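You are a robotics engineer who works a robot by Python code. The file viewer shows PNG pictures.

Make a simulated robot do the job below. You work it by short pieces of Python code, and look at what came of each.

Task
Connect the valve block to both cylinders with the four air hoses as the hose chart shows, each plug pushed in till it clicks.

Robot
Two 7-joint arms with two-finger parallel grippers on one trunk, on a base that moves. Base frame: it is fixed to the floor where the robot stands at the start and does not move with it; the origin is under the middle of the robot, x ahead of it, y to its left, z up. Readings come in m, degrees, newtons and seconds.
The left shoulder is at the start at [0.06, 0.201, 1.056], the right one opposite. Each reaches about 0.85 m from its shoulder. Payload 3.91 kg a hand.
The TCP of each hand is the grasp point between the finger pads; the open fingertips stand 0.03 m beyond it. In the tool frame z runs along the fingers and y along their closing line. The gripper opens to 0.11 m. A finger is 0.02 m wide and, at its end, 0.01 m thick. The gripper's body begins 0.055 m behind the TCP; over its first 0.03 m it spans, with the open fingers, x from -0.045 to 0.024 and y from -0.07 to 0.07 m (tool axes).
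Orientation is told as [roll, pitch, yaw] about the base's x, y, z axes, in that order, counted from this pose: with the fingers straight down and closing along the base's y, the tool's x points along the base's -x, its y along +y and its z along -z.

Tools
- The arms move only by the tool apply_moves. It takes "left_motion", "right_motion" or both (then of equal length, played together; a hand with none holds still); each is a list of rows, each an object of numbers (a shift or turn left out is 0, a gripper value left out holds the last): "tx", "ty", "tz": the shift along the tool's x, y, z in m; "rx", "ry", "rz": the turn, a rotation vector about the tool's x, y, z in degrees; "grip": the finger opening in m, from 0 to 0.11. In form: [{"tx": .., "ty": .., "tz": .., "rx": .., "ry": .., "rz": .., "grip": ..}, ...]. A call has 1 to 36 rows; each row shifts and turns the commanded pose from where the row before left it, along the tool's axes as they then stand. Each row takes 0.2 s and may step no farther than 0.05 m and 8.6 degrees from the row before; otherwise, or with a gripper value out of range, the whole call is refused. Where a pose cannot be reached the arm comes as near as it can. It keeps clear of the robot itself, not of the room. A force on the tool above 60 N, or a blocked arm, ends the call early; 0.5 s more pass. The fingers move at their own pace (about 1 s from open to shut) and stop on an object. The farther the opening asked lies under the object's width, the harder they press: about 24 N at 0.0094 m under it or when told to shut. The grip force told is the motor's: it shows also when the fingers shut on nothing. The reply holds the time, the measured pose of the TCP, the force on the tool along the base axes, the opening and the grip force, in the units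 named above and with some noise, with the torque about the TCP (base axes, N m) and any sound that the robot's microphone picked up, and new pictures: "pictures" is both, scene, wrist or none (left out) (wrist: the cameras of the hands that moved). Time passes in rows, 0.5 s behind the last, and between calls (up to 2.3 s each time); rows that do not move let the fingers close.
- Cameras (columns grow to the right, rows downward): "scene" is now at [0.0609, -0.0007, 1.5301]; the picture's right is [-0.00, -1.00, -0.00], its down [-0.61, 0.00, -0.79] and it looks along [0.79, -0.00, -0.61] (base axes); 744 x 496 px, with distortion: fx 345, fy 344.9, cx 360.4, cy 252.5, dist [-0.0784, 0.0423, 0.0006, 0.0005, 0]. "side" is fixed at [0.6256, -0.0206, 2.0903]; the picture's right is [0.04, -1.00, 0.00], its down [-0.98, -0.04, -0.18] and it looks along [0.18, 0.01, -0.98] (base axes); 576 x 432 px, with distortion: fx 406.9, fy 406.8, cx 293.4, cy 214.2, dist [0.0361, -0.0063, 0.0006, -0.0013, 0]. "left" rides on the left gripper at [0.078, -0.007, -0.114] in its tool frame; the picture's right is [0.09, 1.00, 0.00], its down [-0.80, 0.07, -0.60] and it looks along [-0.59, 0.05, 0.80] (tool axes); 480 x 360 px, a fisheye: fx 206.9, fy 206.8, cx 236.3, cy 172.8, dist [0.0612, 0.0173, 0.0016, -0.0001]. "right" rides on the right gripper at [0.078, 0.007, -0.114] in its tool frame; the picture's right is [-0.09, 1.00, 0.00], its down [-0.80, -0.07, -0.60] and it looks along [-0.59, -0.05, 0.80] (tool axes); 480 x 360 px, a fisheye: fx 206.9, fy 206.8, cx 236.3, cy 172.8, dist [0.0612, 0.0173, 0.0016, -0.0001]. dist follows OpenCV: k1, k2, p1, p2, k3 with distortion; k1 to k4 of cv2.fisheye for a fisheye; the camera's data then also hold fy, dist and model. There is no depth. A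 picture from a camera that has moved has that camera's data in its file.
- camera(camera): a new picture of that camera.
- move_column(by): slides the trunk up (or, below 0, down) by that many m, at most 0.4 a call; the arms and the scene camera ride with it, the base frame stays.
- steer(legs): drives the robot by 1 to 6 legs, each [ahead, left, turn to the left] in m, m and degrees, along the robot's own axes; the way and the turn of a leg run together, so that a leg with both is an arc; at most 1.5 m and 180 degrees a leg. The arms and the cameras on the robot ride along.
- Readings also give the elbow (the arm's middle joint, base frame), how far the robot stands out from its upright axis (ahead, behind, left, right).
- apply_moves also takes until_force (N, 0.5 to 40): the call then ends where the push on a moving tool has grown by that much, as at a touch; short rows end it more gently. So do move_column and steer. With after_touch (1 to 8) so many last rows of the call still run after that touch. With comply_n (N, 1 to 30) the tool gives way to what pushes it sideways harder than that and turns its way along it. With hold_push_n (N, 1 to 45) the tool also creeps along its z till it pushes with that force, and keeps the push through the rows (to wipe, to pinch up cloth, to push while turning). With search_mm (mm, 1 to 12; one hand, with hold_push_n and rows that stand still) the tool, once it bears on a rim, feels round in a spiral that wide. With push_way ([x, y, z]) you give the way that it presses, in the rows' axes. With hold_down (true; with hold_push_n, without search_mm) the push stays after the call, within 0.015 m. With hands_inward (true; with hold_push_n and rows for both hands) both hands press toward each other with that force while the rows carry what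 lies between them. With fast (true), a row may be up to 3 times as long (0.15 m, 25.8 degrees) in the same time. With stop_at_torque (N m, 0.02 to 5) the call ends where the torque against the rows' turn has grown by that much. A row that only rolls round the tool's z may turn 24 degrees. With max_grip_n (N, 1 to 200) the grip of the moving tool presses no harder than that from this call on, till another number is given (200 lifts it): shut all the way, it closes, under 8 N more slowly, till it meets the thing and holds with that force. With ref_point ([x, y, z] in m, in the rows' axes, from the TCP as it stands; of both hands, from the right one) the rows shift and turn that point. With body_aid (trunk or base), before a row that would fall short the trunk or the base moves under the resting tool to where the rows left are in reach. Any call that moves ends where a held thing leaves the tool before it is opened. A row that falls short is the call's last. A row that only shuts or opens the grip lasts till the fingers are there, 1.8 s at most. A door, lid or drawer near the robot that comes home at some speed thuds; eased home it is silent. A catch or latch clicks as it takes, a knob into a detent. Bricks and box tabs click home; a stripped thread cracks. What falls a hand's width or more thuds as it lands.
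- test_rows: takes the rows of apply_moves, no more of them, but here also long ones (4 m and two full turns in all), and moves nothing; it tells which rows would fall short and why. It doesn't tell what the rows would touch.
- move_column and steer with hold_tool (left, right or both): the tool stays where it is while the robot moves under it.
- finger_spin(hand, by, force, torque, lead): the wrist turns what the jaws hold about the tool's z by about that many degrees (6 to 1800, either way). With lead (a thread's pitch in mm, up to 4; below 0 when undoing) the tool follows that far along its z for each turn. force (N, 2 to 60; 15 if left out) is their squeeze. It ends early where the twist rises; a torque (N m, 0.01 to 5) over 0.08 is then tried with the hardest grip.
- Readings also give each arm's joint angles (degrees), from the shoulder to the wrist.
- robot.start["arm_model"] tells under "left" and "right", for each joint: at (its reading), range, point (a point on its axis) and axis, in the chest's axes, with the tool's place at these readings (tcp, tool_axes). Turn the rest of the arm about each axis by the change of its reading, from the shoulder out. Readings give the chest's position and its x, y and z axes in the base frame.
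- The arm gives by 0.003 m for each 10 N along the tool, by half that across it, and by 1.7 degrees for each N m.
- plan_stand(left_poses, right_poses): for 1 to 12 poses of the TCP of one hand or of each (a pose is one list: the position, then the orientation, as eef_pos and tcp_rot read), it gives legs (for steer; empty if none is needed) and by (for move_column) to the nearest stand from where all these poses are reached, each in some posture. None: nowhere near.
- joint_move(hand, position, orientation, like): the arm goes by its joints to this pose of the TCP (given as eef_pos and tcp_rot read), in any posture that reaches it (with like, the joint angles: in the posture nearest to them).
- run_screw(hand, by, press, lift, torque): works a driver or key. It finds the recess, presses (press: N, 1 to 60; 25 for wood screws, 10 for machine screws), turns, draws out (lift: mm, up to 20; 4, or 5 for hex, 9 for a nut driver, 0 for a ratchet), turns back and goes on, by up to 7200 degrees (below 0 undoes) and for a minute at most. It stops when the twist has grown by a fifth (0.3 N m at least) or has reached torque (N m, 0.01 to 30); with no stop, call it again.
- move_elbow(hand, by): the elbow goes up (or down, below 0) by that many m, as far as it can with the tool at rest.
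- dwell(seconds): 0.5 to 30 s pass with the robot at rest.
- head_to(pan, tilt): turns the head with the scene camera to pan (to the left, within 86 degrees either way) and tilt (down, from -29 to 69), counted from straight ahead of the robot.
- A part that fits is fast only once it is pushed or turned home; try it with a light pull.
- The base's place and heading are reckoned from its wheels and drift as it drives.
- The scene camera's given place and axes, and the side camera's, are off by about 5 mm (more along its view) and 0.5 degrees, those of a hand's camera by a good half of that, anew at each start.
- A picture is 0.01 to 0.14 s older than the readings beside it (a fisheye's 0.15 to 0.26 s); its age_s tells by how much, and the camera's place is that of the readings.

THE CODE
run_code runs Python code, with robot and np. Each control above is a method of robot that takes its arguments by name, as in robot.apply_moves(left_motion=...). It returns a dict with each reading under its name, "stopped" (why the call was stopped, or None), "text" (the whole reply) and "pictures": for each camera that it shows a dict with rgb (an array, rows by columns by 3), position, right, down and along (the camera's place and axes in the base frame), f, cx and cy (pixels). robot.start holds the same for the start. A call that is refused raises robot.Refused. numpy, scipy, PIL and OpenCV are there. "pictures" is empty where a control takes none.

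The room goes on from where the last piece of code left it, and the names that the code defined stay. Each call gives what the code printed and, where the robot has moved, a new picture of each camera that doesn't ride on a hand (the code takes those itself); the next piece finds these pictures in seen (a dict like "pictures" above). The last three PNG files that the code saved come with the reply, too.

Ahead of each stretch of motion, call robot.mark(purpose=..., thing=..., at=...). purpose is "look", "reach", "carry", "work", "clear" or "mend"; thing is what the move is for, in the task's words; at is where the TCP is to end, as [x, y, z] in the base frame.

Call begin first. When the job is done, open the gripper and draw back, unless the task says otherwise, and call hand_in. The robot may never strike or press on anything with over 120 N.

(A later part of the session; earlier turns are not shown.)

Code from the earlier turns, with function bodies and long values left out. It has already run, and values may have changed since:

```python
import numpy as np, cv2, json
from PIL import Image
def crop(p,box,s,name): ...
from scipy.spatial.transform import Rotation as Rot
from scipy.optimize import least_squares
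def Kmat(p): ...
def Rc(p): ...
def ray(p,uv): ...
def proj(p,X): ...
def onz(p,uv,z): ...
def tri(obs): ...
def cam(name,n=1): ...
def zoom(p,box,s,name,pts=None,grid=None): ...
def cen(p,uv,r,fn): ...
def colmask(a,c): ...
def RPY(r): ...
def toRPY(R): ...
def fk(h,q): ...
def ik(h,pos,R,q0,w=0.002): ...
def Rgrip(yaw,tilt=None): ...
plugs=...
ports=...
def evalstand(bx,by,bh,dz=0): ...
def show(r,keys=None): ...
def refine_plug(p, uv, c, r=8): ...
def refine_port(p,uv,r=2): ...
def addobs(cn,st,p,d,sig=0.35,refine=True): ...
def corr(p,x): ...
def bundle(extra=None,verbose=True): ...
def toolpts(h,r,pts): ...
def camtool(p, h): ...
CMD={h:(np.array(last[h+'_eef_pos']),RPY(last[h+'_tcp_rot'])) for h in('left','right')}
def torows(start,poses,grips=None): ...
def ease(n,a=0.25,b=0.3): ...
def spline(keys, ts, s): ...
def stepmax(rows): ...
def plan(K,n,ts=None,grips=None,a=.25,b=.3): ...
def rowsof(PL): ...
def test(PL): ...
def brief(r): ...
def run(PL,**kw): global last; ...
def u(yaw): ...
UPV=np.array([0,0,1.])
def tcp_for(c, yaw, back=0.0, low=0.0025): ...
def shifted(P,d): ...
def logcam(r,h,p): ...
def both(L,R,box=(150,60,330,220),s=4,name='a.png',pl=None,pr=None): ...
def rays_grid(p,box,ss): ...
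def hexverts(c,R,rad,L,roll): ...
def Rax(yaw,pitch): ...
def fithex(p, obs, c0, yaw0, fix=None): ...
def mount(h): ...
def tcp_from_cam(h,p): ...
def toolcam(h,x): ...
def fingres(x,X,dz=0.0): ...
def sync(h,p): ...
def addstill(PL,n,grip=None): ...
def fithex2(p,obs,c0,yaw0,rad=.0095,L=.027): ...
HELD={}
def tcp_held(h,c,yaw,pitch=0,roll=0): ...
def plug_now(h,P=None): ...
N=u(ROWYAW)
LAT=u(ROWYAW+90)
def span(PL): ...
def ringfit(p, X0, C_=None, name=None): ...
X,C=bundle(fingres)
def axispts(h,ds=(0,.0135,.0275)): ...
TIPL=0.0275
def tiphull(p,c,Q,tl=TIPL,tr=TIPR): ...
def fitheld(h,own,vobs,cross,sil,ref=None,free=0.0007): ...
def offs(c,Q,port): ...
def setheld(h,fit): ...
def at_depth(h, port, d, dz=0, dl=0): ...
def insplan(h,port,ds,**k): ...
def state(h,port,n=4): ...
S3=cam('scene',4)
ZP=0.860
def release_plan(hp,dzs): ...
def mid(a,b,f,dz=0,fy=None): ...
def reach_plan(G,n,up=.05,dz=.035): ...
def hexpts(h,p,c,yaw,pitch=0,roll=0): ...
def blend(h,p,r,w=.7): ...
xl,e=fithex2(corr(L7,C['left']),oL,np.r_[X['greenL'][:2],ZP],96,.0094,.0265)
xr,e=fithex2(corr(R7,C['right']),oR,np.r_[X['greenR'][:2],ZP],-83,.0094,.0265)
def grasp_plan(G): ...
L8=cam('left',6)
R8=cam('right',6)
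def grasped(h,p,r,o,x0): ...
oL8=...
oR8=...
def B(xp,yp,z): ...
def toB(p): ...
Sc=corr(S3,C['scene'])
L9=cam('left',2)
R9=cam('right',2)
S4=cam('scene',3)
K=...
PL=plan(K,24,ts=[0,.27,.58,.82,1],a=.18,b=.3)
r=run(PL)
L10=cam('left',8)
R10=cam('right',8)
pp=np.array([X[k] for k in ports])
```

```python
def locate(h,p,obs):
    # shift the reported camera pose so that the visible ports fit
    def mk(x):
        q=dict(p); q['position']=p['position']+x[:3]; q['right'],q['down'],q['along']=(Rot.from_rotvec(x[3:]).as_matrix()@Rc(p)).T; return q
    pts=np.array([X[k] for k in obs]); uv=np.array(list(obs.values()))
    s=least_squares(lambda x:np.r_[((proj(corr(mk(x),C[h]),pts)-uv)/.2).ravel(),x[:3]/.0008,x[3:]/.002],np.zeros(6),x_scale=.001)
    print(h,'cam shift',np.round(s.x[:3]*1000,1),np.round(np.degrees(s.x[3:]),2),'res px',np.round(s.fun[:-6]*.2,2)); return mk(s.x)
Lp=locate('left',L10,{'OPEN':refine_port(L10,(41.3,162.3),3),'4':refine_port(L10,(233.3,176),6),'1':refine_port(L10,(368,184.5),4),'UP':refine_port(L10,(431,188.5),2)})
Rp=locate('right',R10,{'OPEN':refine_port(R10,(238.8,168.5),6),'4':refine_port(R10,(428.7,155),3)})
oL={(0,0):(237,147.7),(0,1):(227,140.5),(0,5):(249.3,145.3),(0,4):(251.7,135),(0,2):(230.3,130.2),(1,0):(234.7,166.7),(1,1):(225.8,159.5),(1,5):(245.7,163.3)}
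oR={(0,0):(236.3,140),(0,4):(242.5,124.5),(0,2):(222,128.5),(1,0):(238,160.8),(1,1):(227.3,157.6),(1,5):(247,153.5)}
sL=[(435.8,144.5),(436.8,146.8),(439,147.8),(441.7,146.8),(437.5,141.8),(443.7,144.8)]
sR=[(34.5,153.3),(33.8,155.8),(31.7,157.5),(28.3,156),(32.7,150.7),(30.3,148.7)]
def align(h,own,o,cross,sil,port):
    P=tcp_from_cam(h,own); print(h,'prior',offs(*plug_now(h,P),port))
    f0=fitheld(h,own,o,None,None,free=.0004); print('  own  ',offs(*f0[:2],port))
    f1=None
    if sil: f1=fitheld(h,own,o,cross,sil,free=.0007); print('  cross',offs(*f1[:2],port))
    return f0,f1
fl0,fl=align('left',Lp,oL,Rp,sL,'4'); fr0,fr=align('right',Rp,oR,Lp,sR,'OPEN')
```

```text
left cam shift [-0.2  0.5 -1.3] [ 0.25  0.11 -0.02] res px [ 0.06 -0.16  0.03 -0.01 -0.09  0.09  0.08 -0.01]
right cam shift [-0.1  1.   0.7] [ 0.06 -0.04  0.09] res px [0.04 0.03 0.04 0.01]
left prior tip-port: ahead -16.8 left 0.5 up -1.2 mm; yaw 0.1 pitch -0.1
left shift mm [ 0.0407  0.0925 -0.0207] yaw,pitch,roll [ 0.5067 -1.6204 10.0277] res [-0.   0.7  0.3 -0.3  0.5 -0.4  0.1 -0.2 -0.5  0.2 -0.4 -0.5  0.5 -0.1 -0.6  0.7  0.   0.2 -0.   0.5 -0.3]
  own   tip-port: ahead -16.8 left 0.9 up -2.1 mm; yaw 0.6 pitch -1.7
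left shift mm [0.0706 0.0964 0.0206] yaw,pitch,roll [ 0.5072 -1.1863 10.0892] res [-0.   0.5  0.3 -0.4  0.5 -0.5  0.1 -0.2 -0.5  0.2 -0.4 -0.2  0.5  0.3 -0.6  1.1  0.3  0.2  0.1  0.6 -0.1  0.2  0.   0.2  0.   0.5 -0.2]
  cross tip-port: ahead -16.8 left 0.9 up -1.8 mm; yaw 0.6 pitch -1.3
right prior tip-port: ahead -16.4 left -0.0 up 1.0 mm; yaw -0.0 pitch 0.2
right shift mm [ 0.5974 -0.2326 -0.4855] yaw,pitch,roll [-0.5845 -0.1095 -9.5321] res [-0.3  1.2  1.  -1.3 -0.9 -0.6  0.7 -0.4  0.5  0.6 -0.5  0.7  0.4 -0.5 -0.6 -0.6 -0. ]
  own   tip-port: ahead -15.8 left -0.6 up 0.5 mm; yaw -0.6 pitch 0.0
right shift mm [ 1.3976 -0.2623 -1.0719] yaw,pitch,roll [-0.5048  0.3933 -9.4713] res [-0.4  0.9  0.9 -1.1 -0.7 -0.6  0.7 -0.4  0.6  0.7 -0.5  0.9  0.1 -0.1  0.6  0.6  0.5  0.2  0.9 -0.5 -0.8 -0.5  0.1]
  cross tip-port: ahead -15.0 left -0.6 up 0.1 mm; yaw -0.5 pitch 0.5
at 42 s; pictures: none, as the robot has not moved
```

```python
def adopt(h,f0,f1):
    f1=f1 or f0; P=f0[3]; c=(f0[0]+f1[0])/2; Q=Rot.from_matrix([f0[1],f1[1],plug_now(h,P)[1]]).mean().as_matrix()
    # keep the fitted tip where it is
    tip=(f0[0]+TIPL*f0[1][:,0]+f1[0]+TIPL*f1[1][:,0])/2; c=tip-TIPL*Q[:,0]
    setheld(h,(c,Q,f1[2],P)); CMD[h]=P
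adopt('left',fl0,fl); adopt('right',fr0,fr)
ds=[-.012,-.008,-.005,-.0025,0,.002,.004,.006,.008,.010,.012,.014,.016,.018,.0195,.021,.0225]
PL=insplan('left','4',ds); PL.update(insplan('right','OPEN',ds)); print([toRPY(PL[h][0][0][1]) for h in PL])
robot.mark(purpose='work',thing='green plugs into valve port 4 and CLAMP OPEN',at=PL['left'][0][-1][0].tolist())
r=run(PL,until_force=26)
L11,P=state('left','4'); R11,P=state('right','OPEN')
both(L11,R11,(195,110,285,200),8,'a.png')
```

```text
[array([  0.    , -25.9342,   5.2238]), array([  0.    , -25.0035,   5.8177])]
t 45.8 stopped None
left [ 0.9702 -0.0389  0.9258] [0.5, -24.9, 5.1] err mm [-6.1 -1.7  0.3] F [-16.9, 2.6, -0.3] M [0.09, 0.39, 0.1] open 0.0177 24.1 q [-28.0, 70.3, 5.5, 51.3, -44.0, 53.4, 50.4]
right [ 0.9889 -0.2622  0.9273] [-0.4, -23.9, 5.8] err mm [-8.  -1.8  0.3] F [-17.8, -3.1, 2.8] M [-0.07, 0.52, -0.01] open 0.0177 24.1 q [31.0, 50.3, 38.5, 73.4, -61.7, 49.0, 21.4]
  | left joints allow a turn about the tool's z of: [230.0, -150.0]
  | right joints allow a turn about the tool's z of: [220.0, -190.0]
  | heard: snap, snap
left tip-port: ahead 15.4 left 0.6 up 0.3 mm; yaw 0.1 pitch -1.1
right tip-port: ahead 13.7 left -1.7 up -0.2 mm; yaw -0.1 pitch -1.1
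at 46 s; pictures: scene, side, a.png
```

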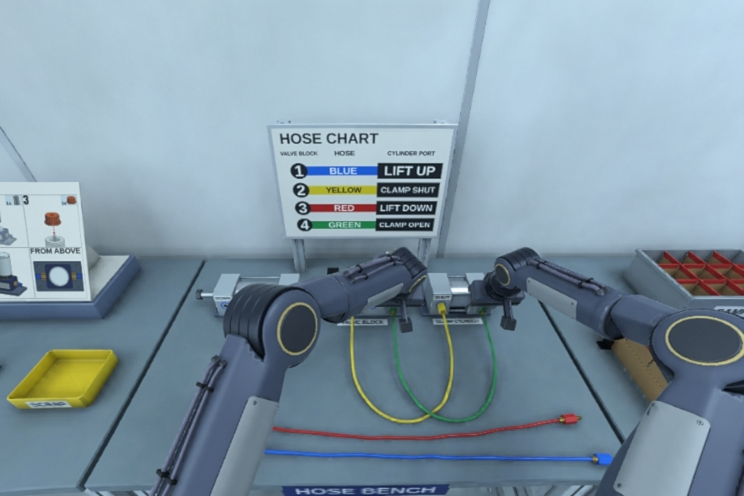

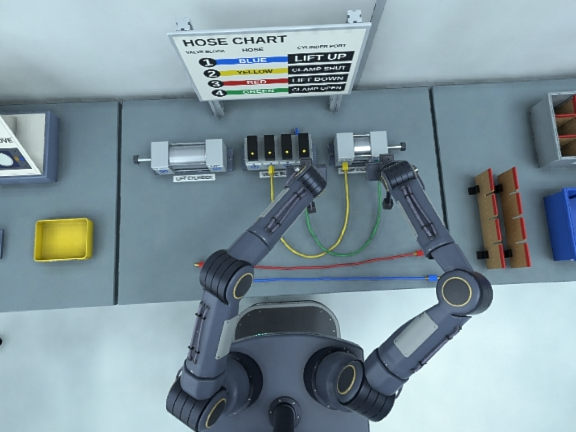

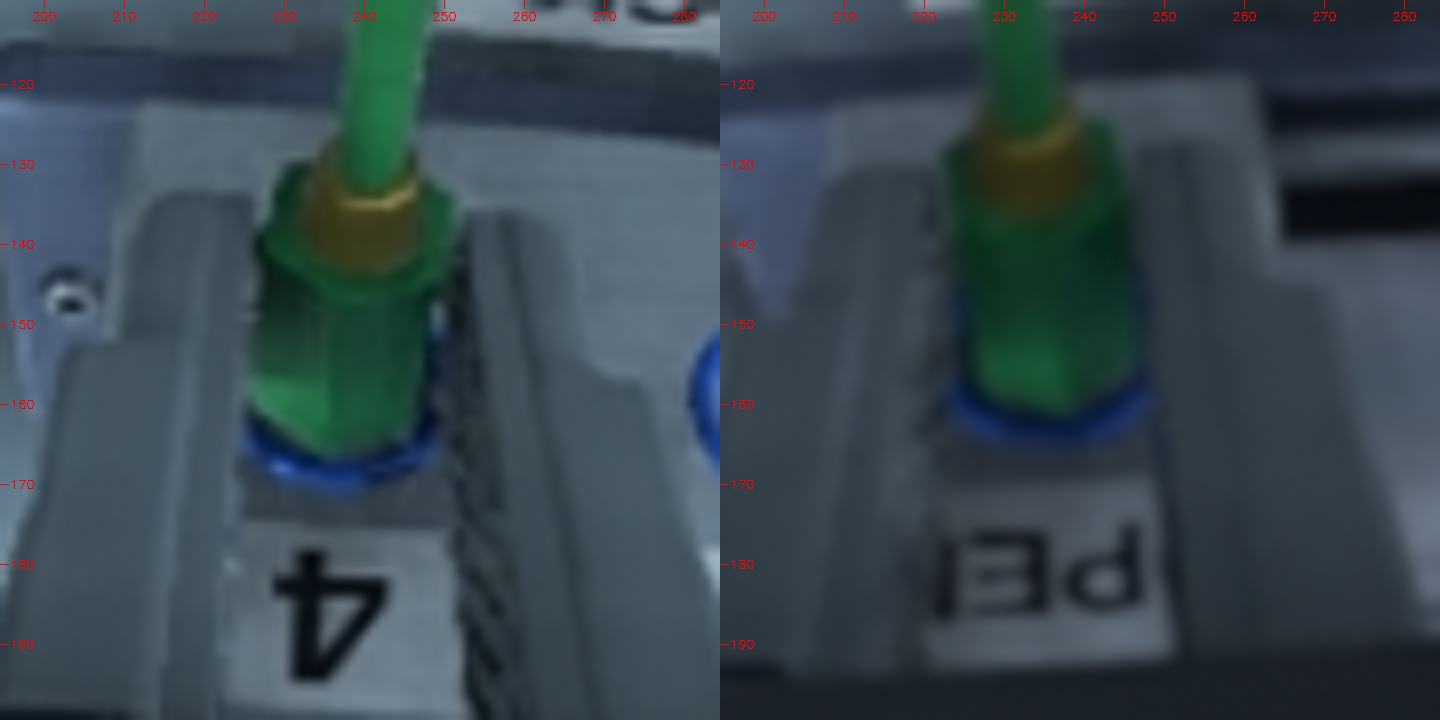

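```python
PL=insplan('left','4',[.019,.016,.0135,.012,.012,.012,.012],dz=-.0003); PL.update(insplan('right','OPEN',[.0185,.015,.0125,.011,.011,.011,.011],dl=-.0005))
robot.mark(purpose='work',thing='light pull on both green plugs',at=PL['left'][0][-1][0].tolist())
r=run(PL)
L11,P=state('left','4'); R11,P=state('right','OPEN')
both(L11,R11,(195,110,285,200),8,'a.png')
S5=cam('scene',4); D5=cam('side',4)
zoom(S5,(200,340,620,480),4,'b.png',proj(corr(S5,C['scene']),[X[k] for k in plugs]),20)
zoom(D5,(180,200,460,300),5,'c.png',None,20)
```

```text
t 47.4 stopped None
left [ 0.9709 -0.0377  0.9245] [0.0, -26.2, 5.3] err mm [ 5.   0.5 -0.7] F [6.9, 1.4, -2.0] M [0.03, -0.03, 0.03] open 0.0177 24.3 q [-28.8, 68.3, 4.3, 55.4, -45.2, 50.3, 53.0]
right [ 0.9887 -0.261   0.9263] [-0.4, -25.6, 5.9] err mm [ 3.3  1.  -0.7] F [7.6, -1.1, -1.2] M [-0.04, -0.09, -0.02] open 0.0177 24.0 q [32.0, 48.4, 38.2, 76.8, -62.7, 45.7, 23.1]
  | left joints allow a turn about the tool's z of: [230.0, -160.0]
  | right joints allow a turn about the tool's z of: [220.0, -200.0]
left tip-port: ahead 15.6 left -0.6 up -0.7 mm; yaw -0.1 pitch 0.2
right tip-port: ahead 13.6 left -0.6 up -2.5 mm; yaw 0.1 pitch 0.6
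at 47 s; pictures: scene, side, a.png, b.png, c.png
```

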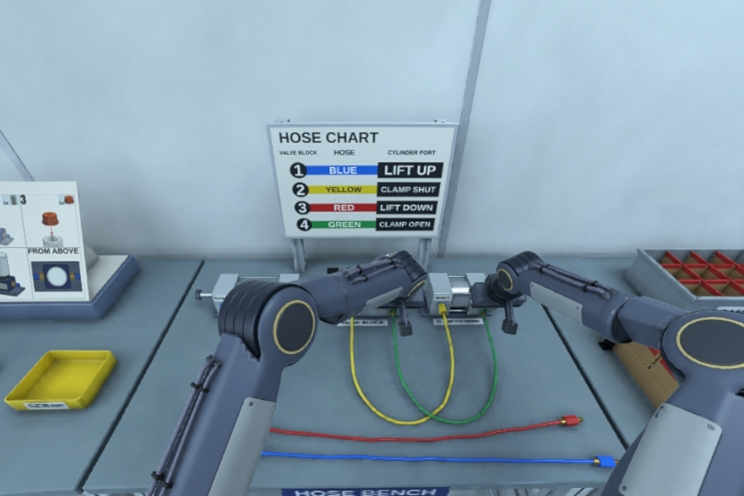

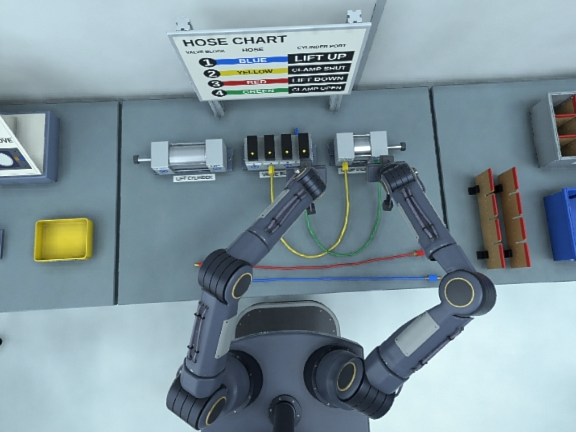

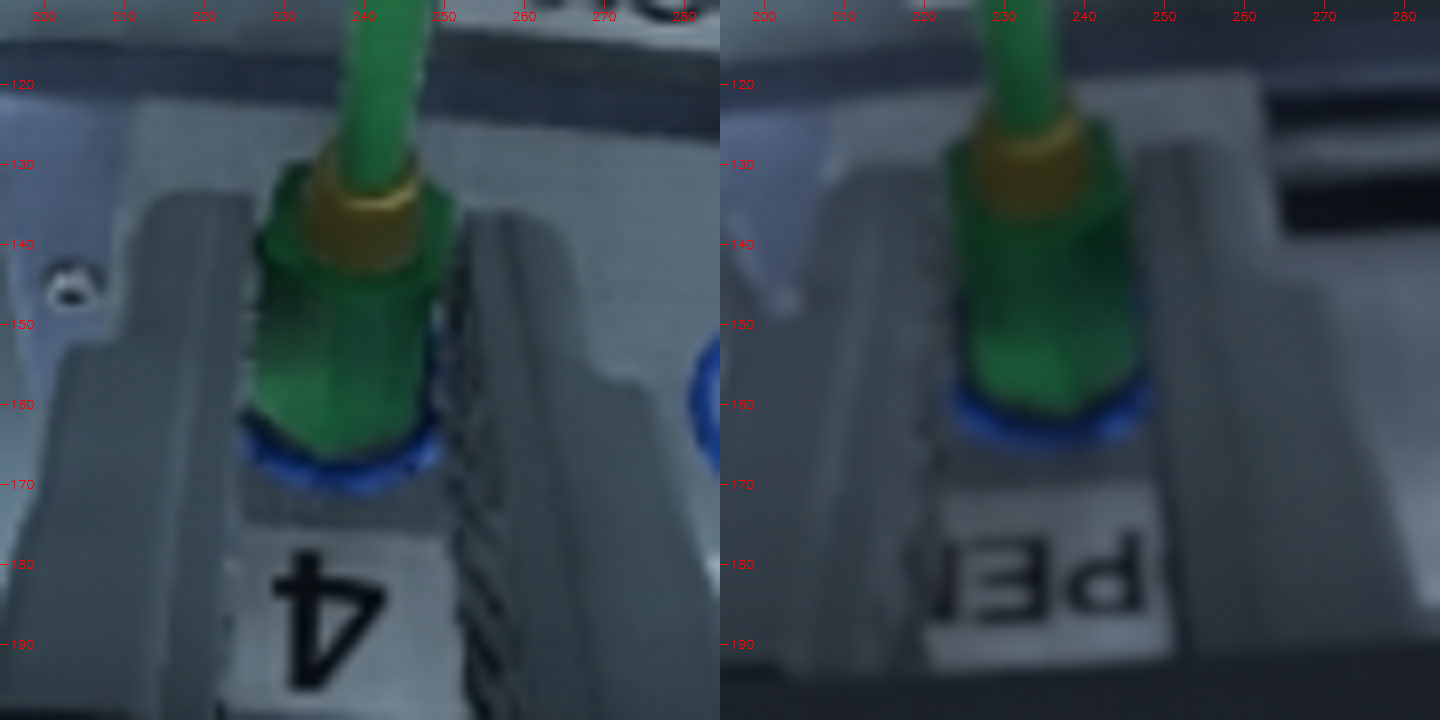

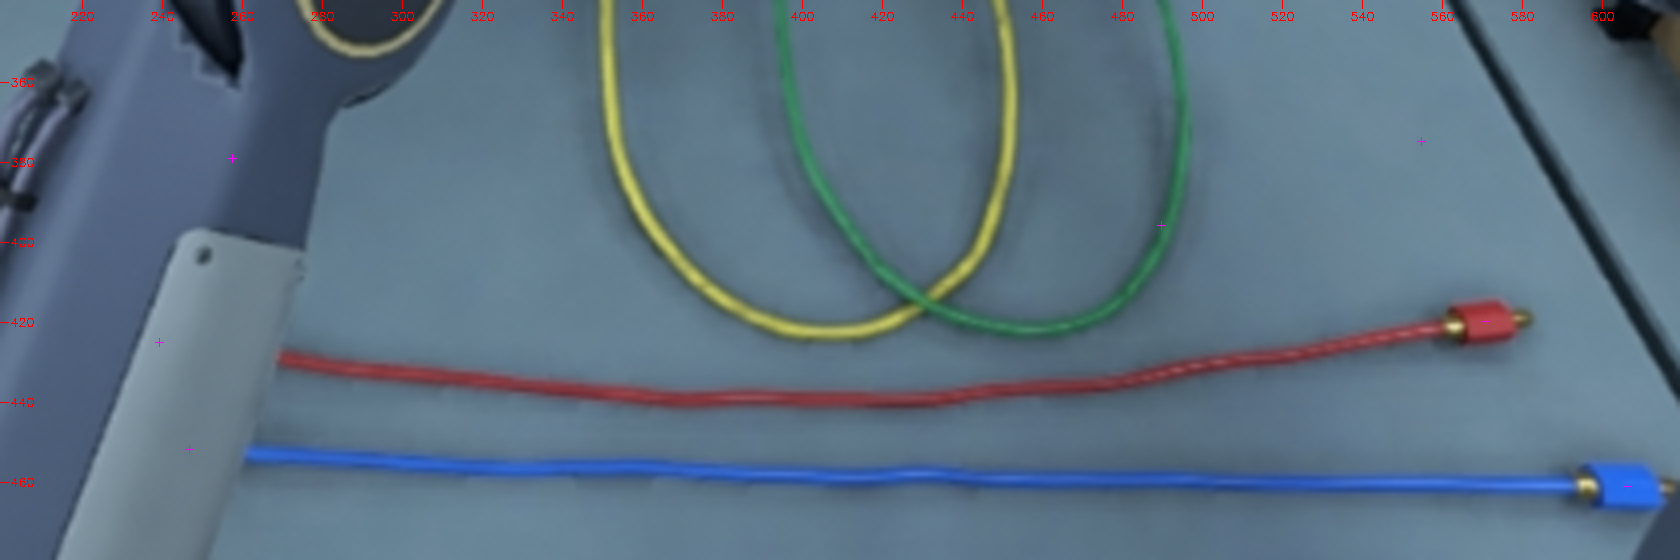

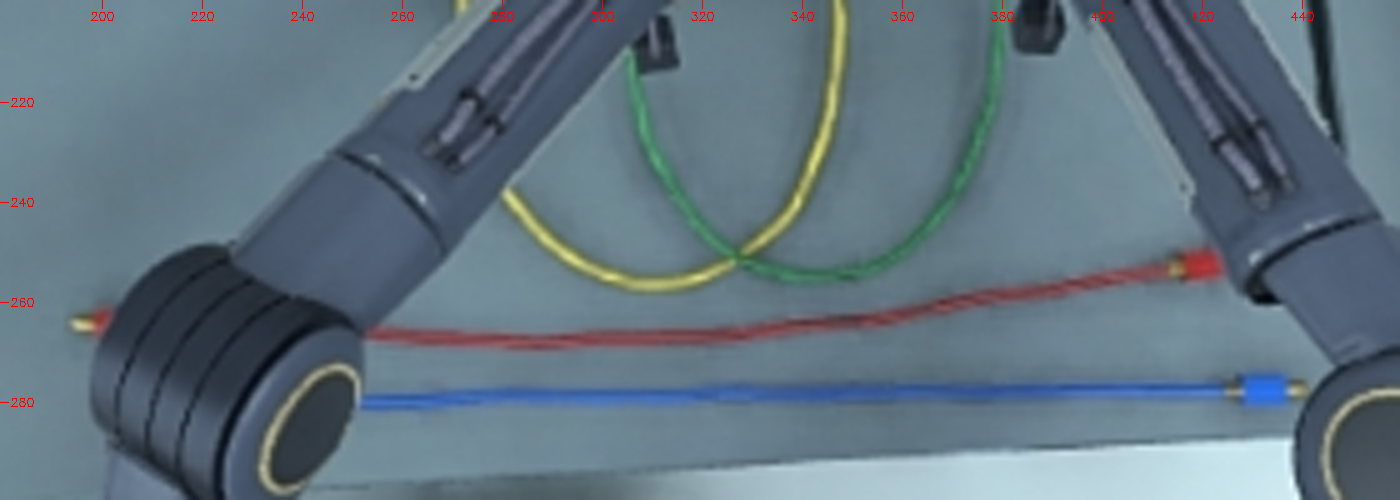

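```python
def release_plan(hp):
    PL={}
    for h,(port,d,dz) in hp.items():
        a=at_depth(h,port,d,dz=dz); z=a[1][:,2]
        poses=[a,a,a]+[shifted(a,-s*z) for s in(.004,.014,.030)]
        PL[h]=(poses,[None,.034,.034,.034,.036,.040])
    return PL
PL=release_plan({'left':('4',.0153,-.0005),'right':('OPEN',.0142,-.0005)})
gl=tcp_for(np.r_[X['redL'][:2],ZP],93,0,0.003); gr=tcp_for(np.r_[0.7442,-0.399,ZP],-78,0,0.003)
save=dict(CMD)
for h in PL: CMD[h]=PL[h][0][-1]
PL2=reach_plan({'left':gl,'right':gr},17); CMD.update(save)
T={h:(PL[h][0]+PL2[h][0],None) for h in PL}; txt=robot.test_rows(**rowsof(T))['text']; print(txt,[stepmax(v) for v in rowsof(T).values()])
if 'every row is in reach' in txt:
    robot.mark(purpose='clear',thing='green hose plugs',at=PL['left'][0][-1][0].tolist())
    r=run(PL)
    robot.mark(purpose='reach',thing='both plugs of the red hose',at=gl[0].tolist())
    r=run(PL2)
    L12=cam('left',6); R12=cam('right',6); logcam(r,'left',L12); logcam(r,'right',R12)
    Image.fromarray(np.hstack([zoom(L12,(215,72,260,127),16,None,None,5),zoom(R12,(215,72,260,127),16,None,None,5)])).save('a.png')
    both(L12,R12,(0,0,480,260),2,'b.png')
```

```text
every row is in reach [(np.float64(0.02998524236786983), np.float64(6.504235115369617)), (np.float64(0.02091987433212122), np.float64(6.210556256197968))]
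t 50.0 stopped None
left [ 0.9573 -0.0387  0.9523] [0.1, -26.0, 5.1] err mm [1.2 0.4 0.3] F [-0.8, -0.2, 0.2] M [-0.01, 0.02, 0.0] open 0.0396 0.1 q [-30.0, 64.9, 4.6, 57.5, -44.4, 52.5, 52.9]
right [ 0.9762 -0.2622  0.9523] [-0.2, -24.9, 5.8] err mm [ 0.2  0.3 -1.4] F [-0.1, 1.0, 0.1] M [0.01, 0.0, -0.01] open 0.0397 0.1 q [32.5, 45.0, 39.6, 78.0, -59.8, 48.4, 21.7]
  | left joints allow a turn about the tool's z of: [230.0, -160.0]
  | right joints allow a turn about the tool's z of: [220.0, -200.0]
t 53.7 stopped None
left [0.683  0.2426 0.9343] [-0.1, -25.0, 92.8] err mm [ 1.5 -0.2  0.1] F [-0.6, 0.7, -0.5] M [-0.02, 0.0, 0.0] open 0.0419 0.2 q [-37.2, 31.4, -26.4, 117.6, -40.5, 51.6, 130.9]
right [ 0.7414 -0.3878  0.9352] [0.0, -25.1, -78.1] err mm [-0.2 -1.2  1. ] F [-0.1, 0.6, 0.0] M [-0.02, 0.0, 0.02] open 0.0418 0.2 q [32.3, 19.0, 17.7, 115.1, -67.9, 52.3, 113.7]
  | left joints allow a turn about the tool's z of: [320.0, -130.0]
  | right joints allow a turn about the tool's z of: [60.0, -290.0]
left cam in tool (reading) [  77.1735   -6.04   -113.7644]  (cmd) [  77.3594   -6.9126 -113.9837] [-29.2865 -27.0396  81.8699] [-29.1069 -27.2244  81.9882]
right cam in tool (reading) [  78.5844    6.245  -112.4547]  (cmd) [  77.3091    6.0423 -112.7465] [-27.6624 -30.1415  91.4834] [-27.6949 -30.2784  91.5392]
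at 54 s; pictures: scene, side, a.png, b.png
```

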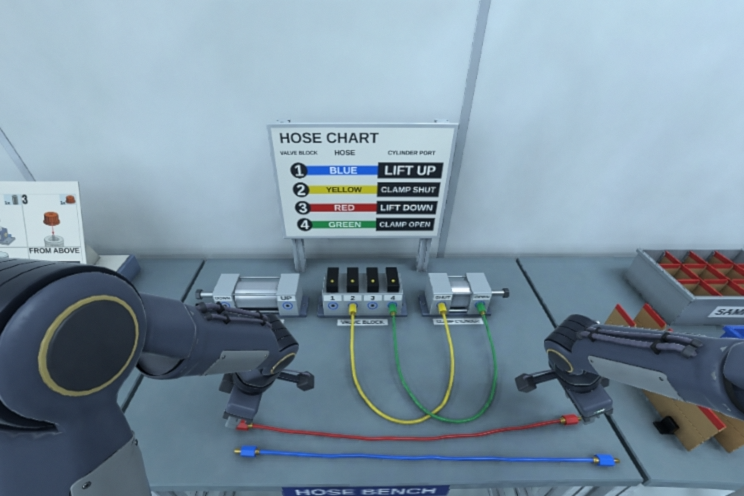

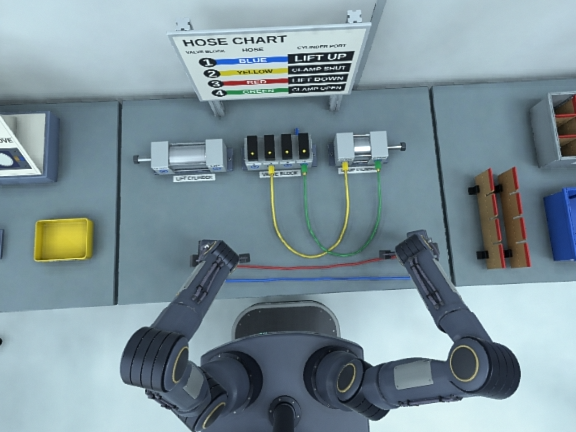

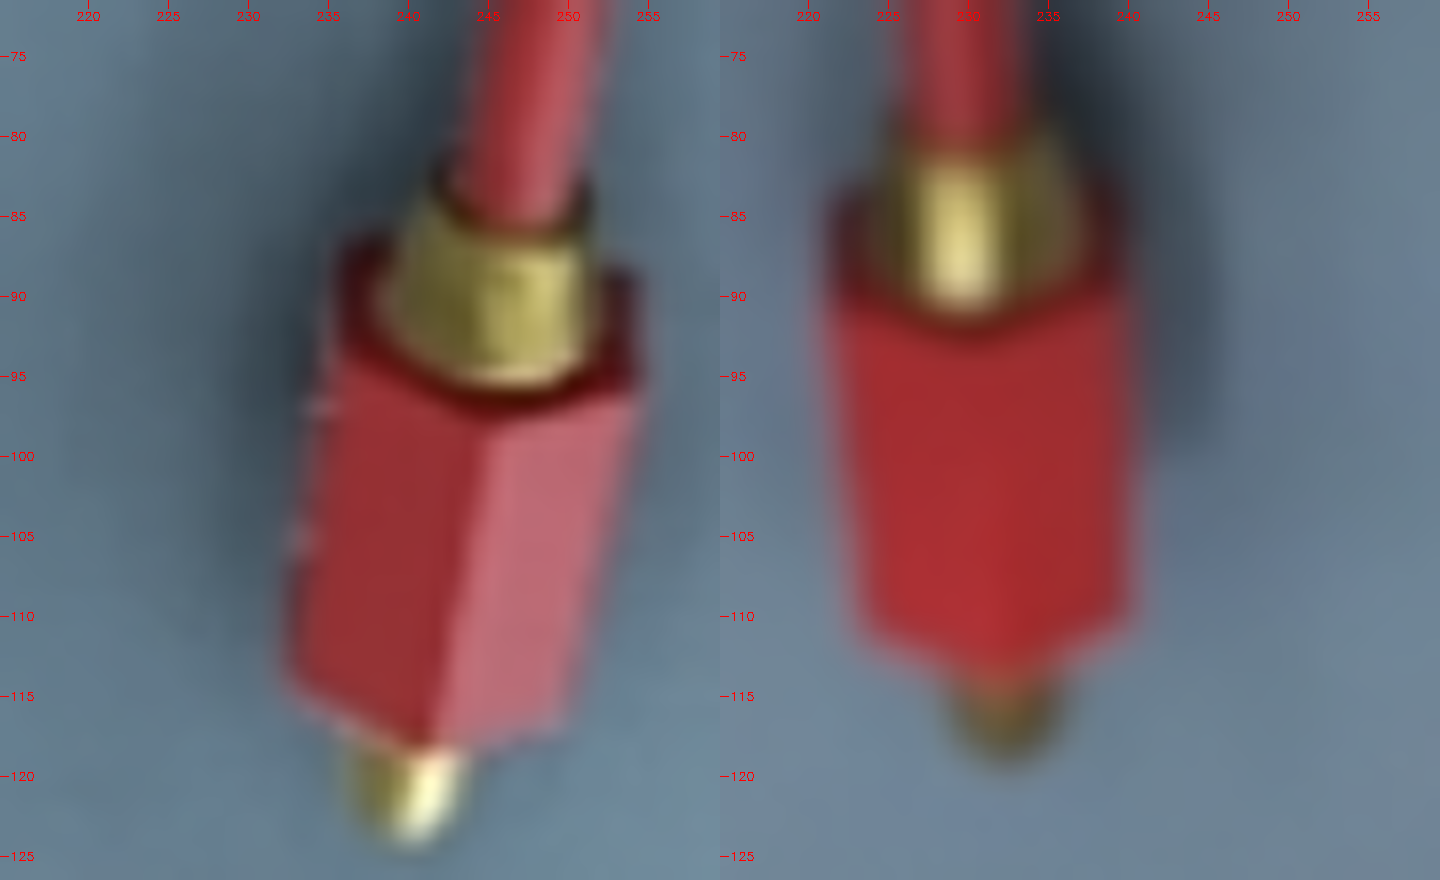

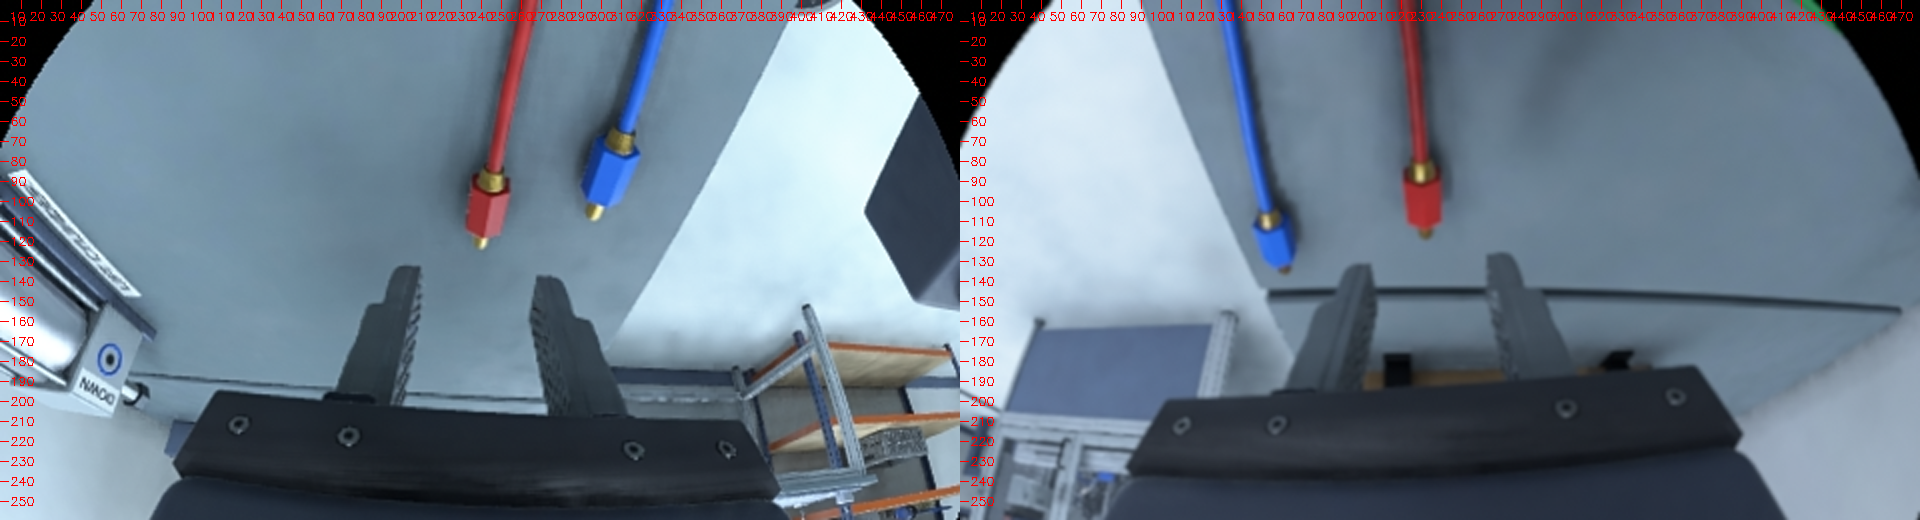

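```python
oL={(0,0):(245,98),(0,1):(235,93.5),(0,5):(254.5,96),(0,4):(254.2,88.5),(0,2):(235.8,86),(1,0):(241.2,119),(1,1):(232,114.3),(1,5):(249.7,117.3)}
oR={(0,0):(230.3,93.3),(0,1):(221,90),(0,5):(240,89),(0,2):(221.5,83),(0,4):(239.5,82.3),(1,0):(232,115),(1,1):(223.3,111.8),(1,5):(240.5,110.8)}
def at_cmd(h,p):
    tm,Qm=mount(h); t,Rb=CMD[h]; q=dict(p); q['position']=t+Rb@tm; q['right'],q['down'],q['along']=(Rb@Qm).T; return corr(q,C[h])
blend('left',L12,r,.6); blend('right',R12,r,.6)
xl,e=fithex2(at_cmd('left',L12),oL,np.r_[X['redL'][:2],ZP],93,.0094,.0265); print(xl,e)
xr,e=fithex2(at_cmd('right',R12),oR,np.r_[X['redR'][:2],ZP],-78,.0094,.0265); print(xr,e)
gl=tcp_for(np.r_[xl[:2],ZP],xl[2],0,0.0035); gr=tcp_for(np.r_[xr[:2],ZP],xr[2],0,0.0035); print(gl[0],gr[0])
PL=grasp_plan({'left':gl,'right':gr})
r=run(PL)
L13=cam('left',6); R13=cam('right',6); logcam(r,'left',L13); logcam(r,'right',R13)
both(L13,R13,(215,120,260,175),16,'a.png')
```

```text
left meas-cmd mm [1.2 0.4 0.3] deg [-0.04 -0.15 -0.29]
right meas-cmd mm [-0.3 -1.3  0.4] deg [-0.09 -0.03 -0.06]
[ 0.6788  0.2527 91.1428  0.999 ] [-0.2 -0.1  0.2 -0.4  0.  -0.5  0.3  0.1  0.   0.2 -0.5  0.6  0.2  0.7 -0.1 -0.3]
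[  0.742   -0.3976 -80.5648   1.1072] [ 0.1 -0.4 -0.3 -0.2  0.1 -0.  -0.5  0.1  0.3 -0.  -0.   0.1 -0.   0.1  0.2  0.4]
[0.679  0.24   0.8837] [ 0.74   -0.3851  0.8837]
t 56.1 stopped None
left [0.6805 0.2395 0.8839] [0.2, -25.2, 91.1] err mm [ 1.5 -0.5  0.2] F [0.5, -0.7, 0.2] M [-0.04, -0.01, -0.07] open 0.0177 24.1 q [-35.6, 40.0, -27.2, 119.6, -43.0, 41.8, 135.5]
right [ 0.7407 -0.3842  0.8838] [0.0, -25.0, -80.2] err mm [0.7 0.9 0.1] F [-0.4, 0.4, 0.5] M [-0.02, 0.02, -0.03] open 0.0176 24.4 q [32.8, 27.0, 15.7, 116.2, -76.9, 49.5, 125.4]
  | left joints allow a turn about the tool's z of: [330.0, -130.0]
  | right joints allow a turn about the tool's z of: [50.0, -300.0]
left cam in tool (reading) [  76.9915   -6.7299 -114.3901]  (cmd) [  77.8074   -8.4828 -114.5236] [-29.4056 -26.8872  81.7545] [-29.6922 -26.9333  81.8057]
right cam in tool (reading) [  76.8498    5.0142 -112.4101]  (cmd) [  77.4992    5.1469 -112.8351] [-27.597  -30.1061  91.5026] [-27.7772 -29.8824  91.2376]
at 56 s; pictures: scene, side, a.png
```

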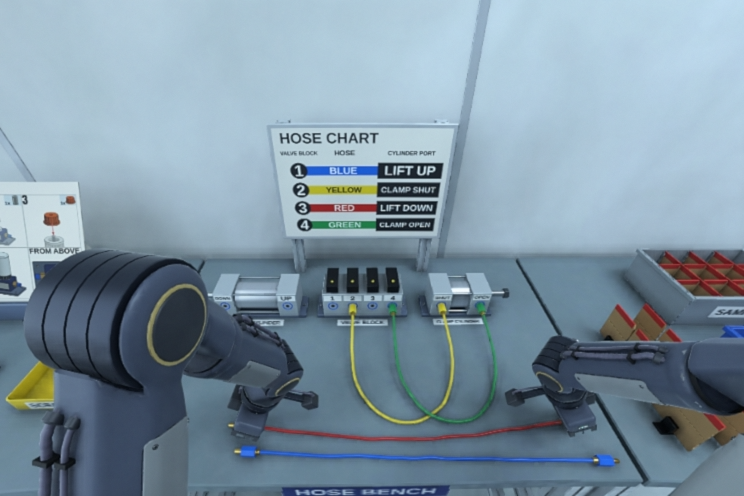

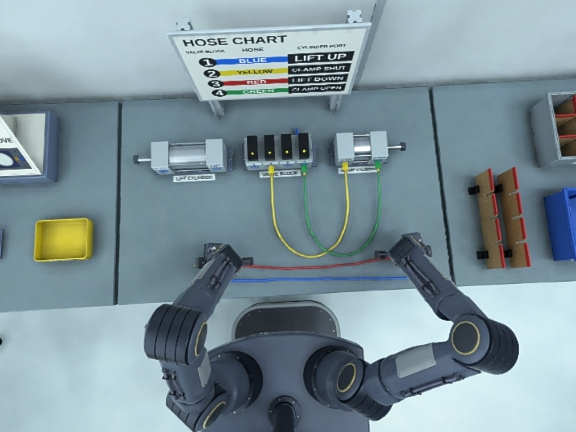

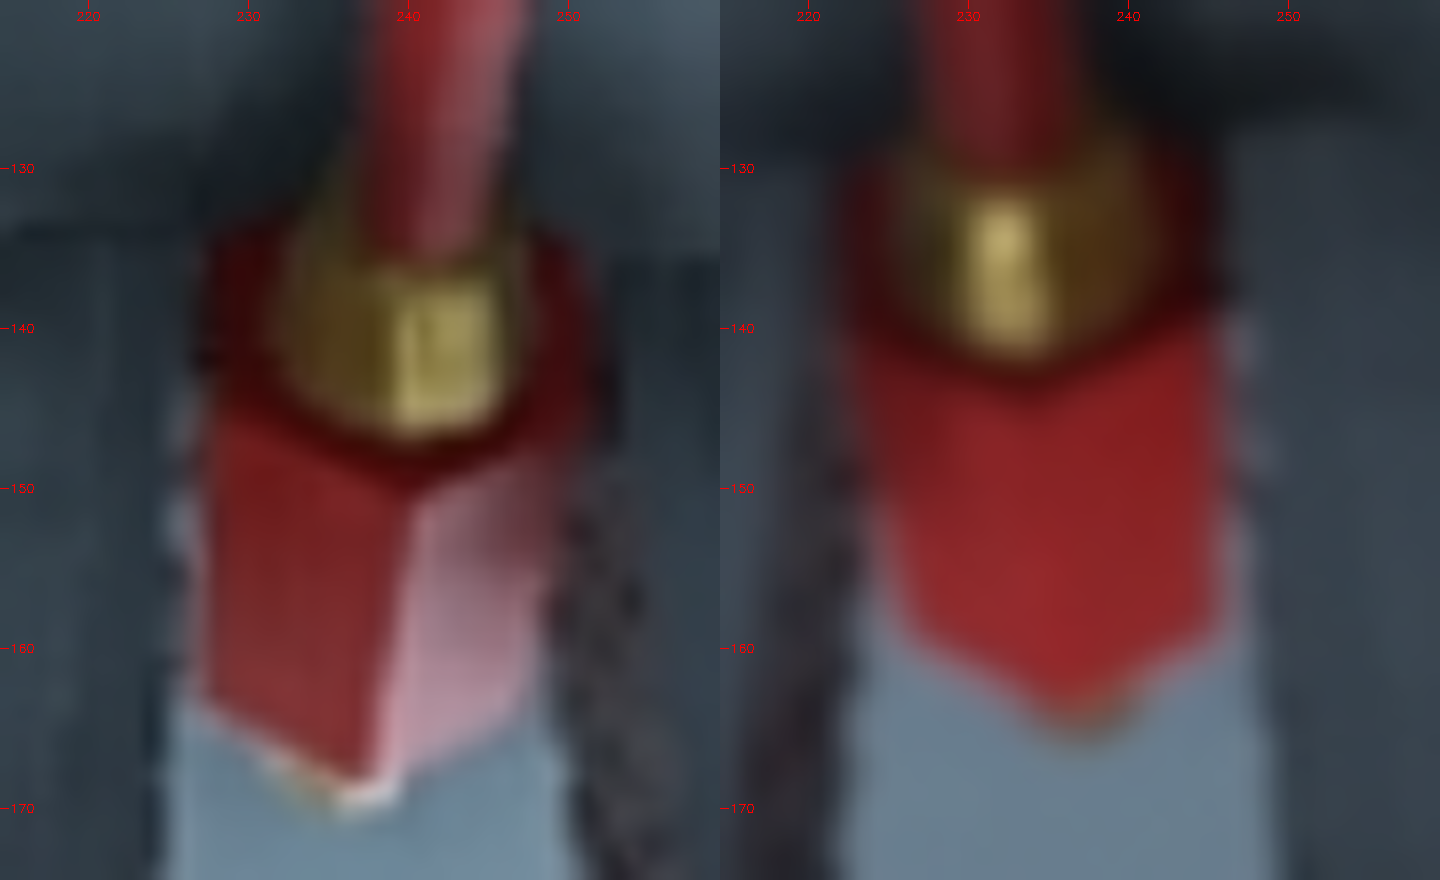

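```python
oL13={(0,0):(240,150.3),(0,1):(227.3,144.7),(0,5):(251.3,145),(0,4):(250.7,134.7),(0,2):(227.7,133.5),(1,0):(237,169.5),(1,1):(226.3,163.3),(1,5):(247.3,164)}
oR13={(0,0):(234,145),(0,1):(222.5,139.7),(0,5):(245.5,138.7),(0,2):(222,129.5),(0,4):(245,127.5),(1,0):(236.7,165),(1,1):(226.3,159.5),(1,5):(246,159)}
grasped('left',L13,r,oL13,xl); grasped('right',R13,r,oR13,xr)
print(toB(plug_now('left')[0]),toB(plug_now('right')[0]))
K={'left':[tcp_held('left',B(.71,.192,.915),88),tcp_held('left',B(.77,.225,.975),76),tcp_held('left',B(.87,.28,.985),40),tcp_held('left',B(.925,.293,.945),11),at_depth('left','DOWN',-.016)],
   'right':[tcp_held('right',B(.71,-.457,.915),-77),tcp_held('right',B(.77,-.41,.975),-63),tcp_held('right',B(.87,-.225,.985),-25),tcp_held('right',B(.925,-.089,.945),0),at_depth('right','3',-.016)]}
PL=plan(K,27,ts=[0,.11,.28,.56,.83,1],a=.15,b=.28); addstill(PL,1); test(PL); print(span({'left':([CMD['left']],0),'right':([CMD['right']],0)}),span(PL))
print(np.round([toB(plug_now('right',P)[0]) for P in PL['right'][0]],3))
```

```text
left meas-cmd mm [ 1.3 -0.1  0.7] deg [0.15 0.16 0.11]
left [ 0.6793  0.2542 91.8227 -2.591 ] [-0.3 -0.1  0.7 -0.4 -0.3  0.  -0.4  0.   0.4  0.5 -0.  -0.7  0.6  0.3 -0.5  0.1] in tool [-2.4493  0.356  28.0543]
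right meas-cmd mm [ 0.  -0.2 -0.2] deg [ 0.04 -0.    0.39]
right [  0.7419  -0.3988 -81.1783   0.5954] [ 0.  -0.4 -0.2  0.2 -0.  -0.2  0.5  0.2 -0.2  0.8 -0.3 -0.8 -0.1  0.3  0.3 -0.4] in tool [-2.2634 -0.1532 26.9043]
[0.7002 0.1886 0.8598] [ 0.7009 -0.467   0.8601]
{'left_motion': array([0.027, 6.576]), 'right_motion': array([0.038, 6.93 ])}
every row is in reach
[0.612] [0.612 0.611 0.609 0.606 0.603 0.602 0.599 0.593 0.582 0.566 0.546 0.524 0.502 0.481 0.46  0.438 0.415 0.396 0.383 0.377 0.376 0.375 0.374 0.374 0.373 0.373
 0.373 0.373]
[[ 0.701 -0.467  0.865]
 [ 0.702 -0.466  0.875]
 [ 0.704 -0.463  0.891]
 [ 0.709 -0.459  0.91 ]
 [ 0.717 -0.451  0.93 ]
 [ 0.734 -0.44   0.951]
 [ 0.753 -0.426  0.967]
 [ 0.771 -0.409  0.975]
 [ 0.788 -0.386  0.978]
 [ 0.806 -0.357  0.981]
 [ 0.824 -0.323  0.982]
 [ 0.841 -0.288  0.984]
 [ 0.857 -0.254  0.985]
 [ 0.87  -0.225  0.985]
 [ 0.882 -0.197  0.983]
 [ 0.893 -0.167  0.978]
 [ 0.903 -0.139  0.971]
 [ 0.912 -0.114  0.962]
 [ 0.92  -0.097  0.953]
 [ 0.926 -0.088  0.944]
 [ 0.931 -0.085  0.935]
 [ 0.935 -0.082  0.926]
 [ 0.938 -0.081  0.918]
 [ 0.94  -0.08   0.911]
 [ 0.941 -0.08   0.906]
 [ 0.942 -0.079  0.902]
 [ 0.943 -0.079  0.9  ]
 [ 0.943 -0.079  0.9  ]]
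at 56 s; pictures: scene, side
```

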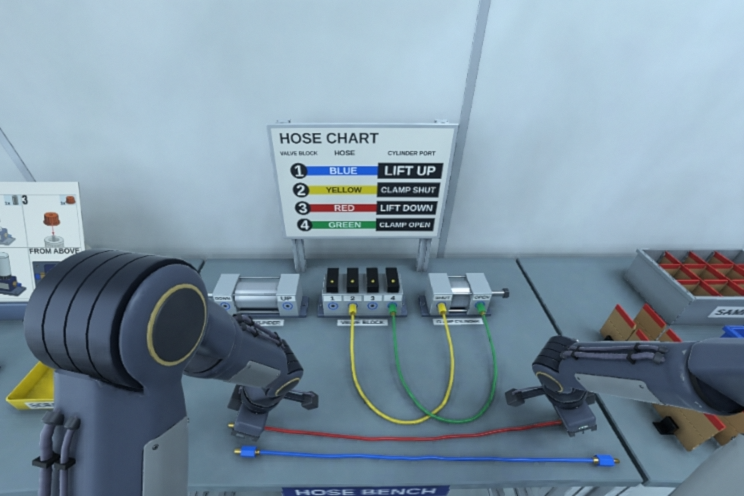

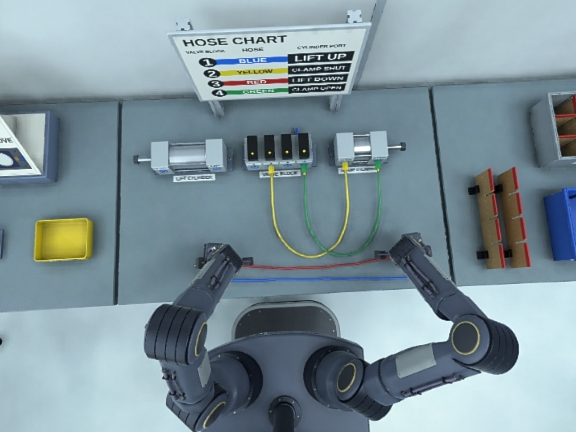

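```python
robot.mark(purpose='carry',thing='red hose to LIFT DOWN and valve port 3',at=K['left'][-1][0].tolist())
r=run(PL)
L14=cam('left',8); R14=cam('right',8); logcam(r,'left',L14); logcam(r,'right',R14)
both(L14,R14,(215,120,260,190),14,'a.png')
both(L14,R14,(0,0,480,260),2,'b.png',proj(corr(L14,C['left']),pp),proj(corr(R14,C['right']),pp))
```

```text
t 62.6 stopped None
left [0.8975 0.3794 0.9231] [-0.3, -25.2, 5.4] err mm [ 1.5 -0.8 -1.8] F [-0.2, -0.2, 0.3] M [-0.02, -0.01, 0.01] open 0.0177 23.9 q [14.1, 38.9, 2.5, 83.5, -26.9, 30.7, 2.9]
right [0.9327 0.0103 0.9203] [-0.5, -24.9, 5.7] err mm [-0.   1.1 -3.5] F [-0.9, 0.2, -0.3] M [-0.02, 0.01, -0.03] open 0.0176 23.7 q [0.9, 57.8, 35.1, 80.2, -76.5, 55.1, 62.5]
  | left joints allow a turn about the tool's z of: [200.0, -230.0]
  | right joints allow a turn about the tool's z of: [110.0, -230.0]
left cam in tool (reading) [  79.1439   -8.1907 -114.8954]  (cmd) [  78.8623   -8.362  -112.5147] [-29.3883 -27.0304  81.7512] [-29.1874 -27.3747  81.7006]
right cam in tool (reading) [  77.1942    4.8699 -114.4862]  (cmd) [  78.4736    6.4811 -111.3778] [-27.5838 -30.0883  91.5502] [-27.2744 -30.2625  91.2098]
at 63 s; pictures: scene, side, a.png, b.png
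```

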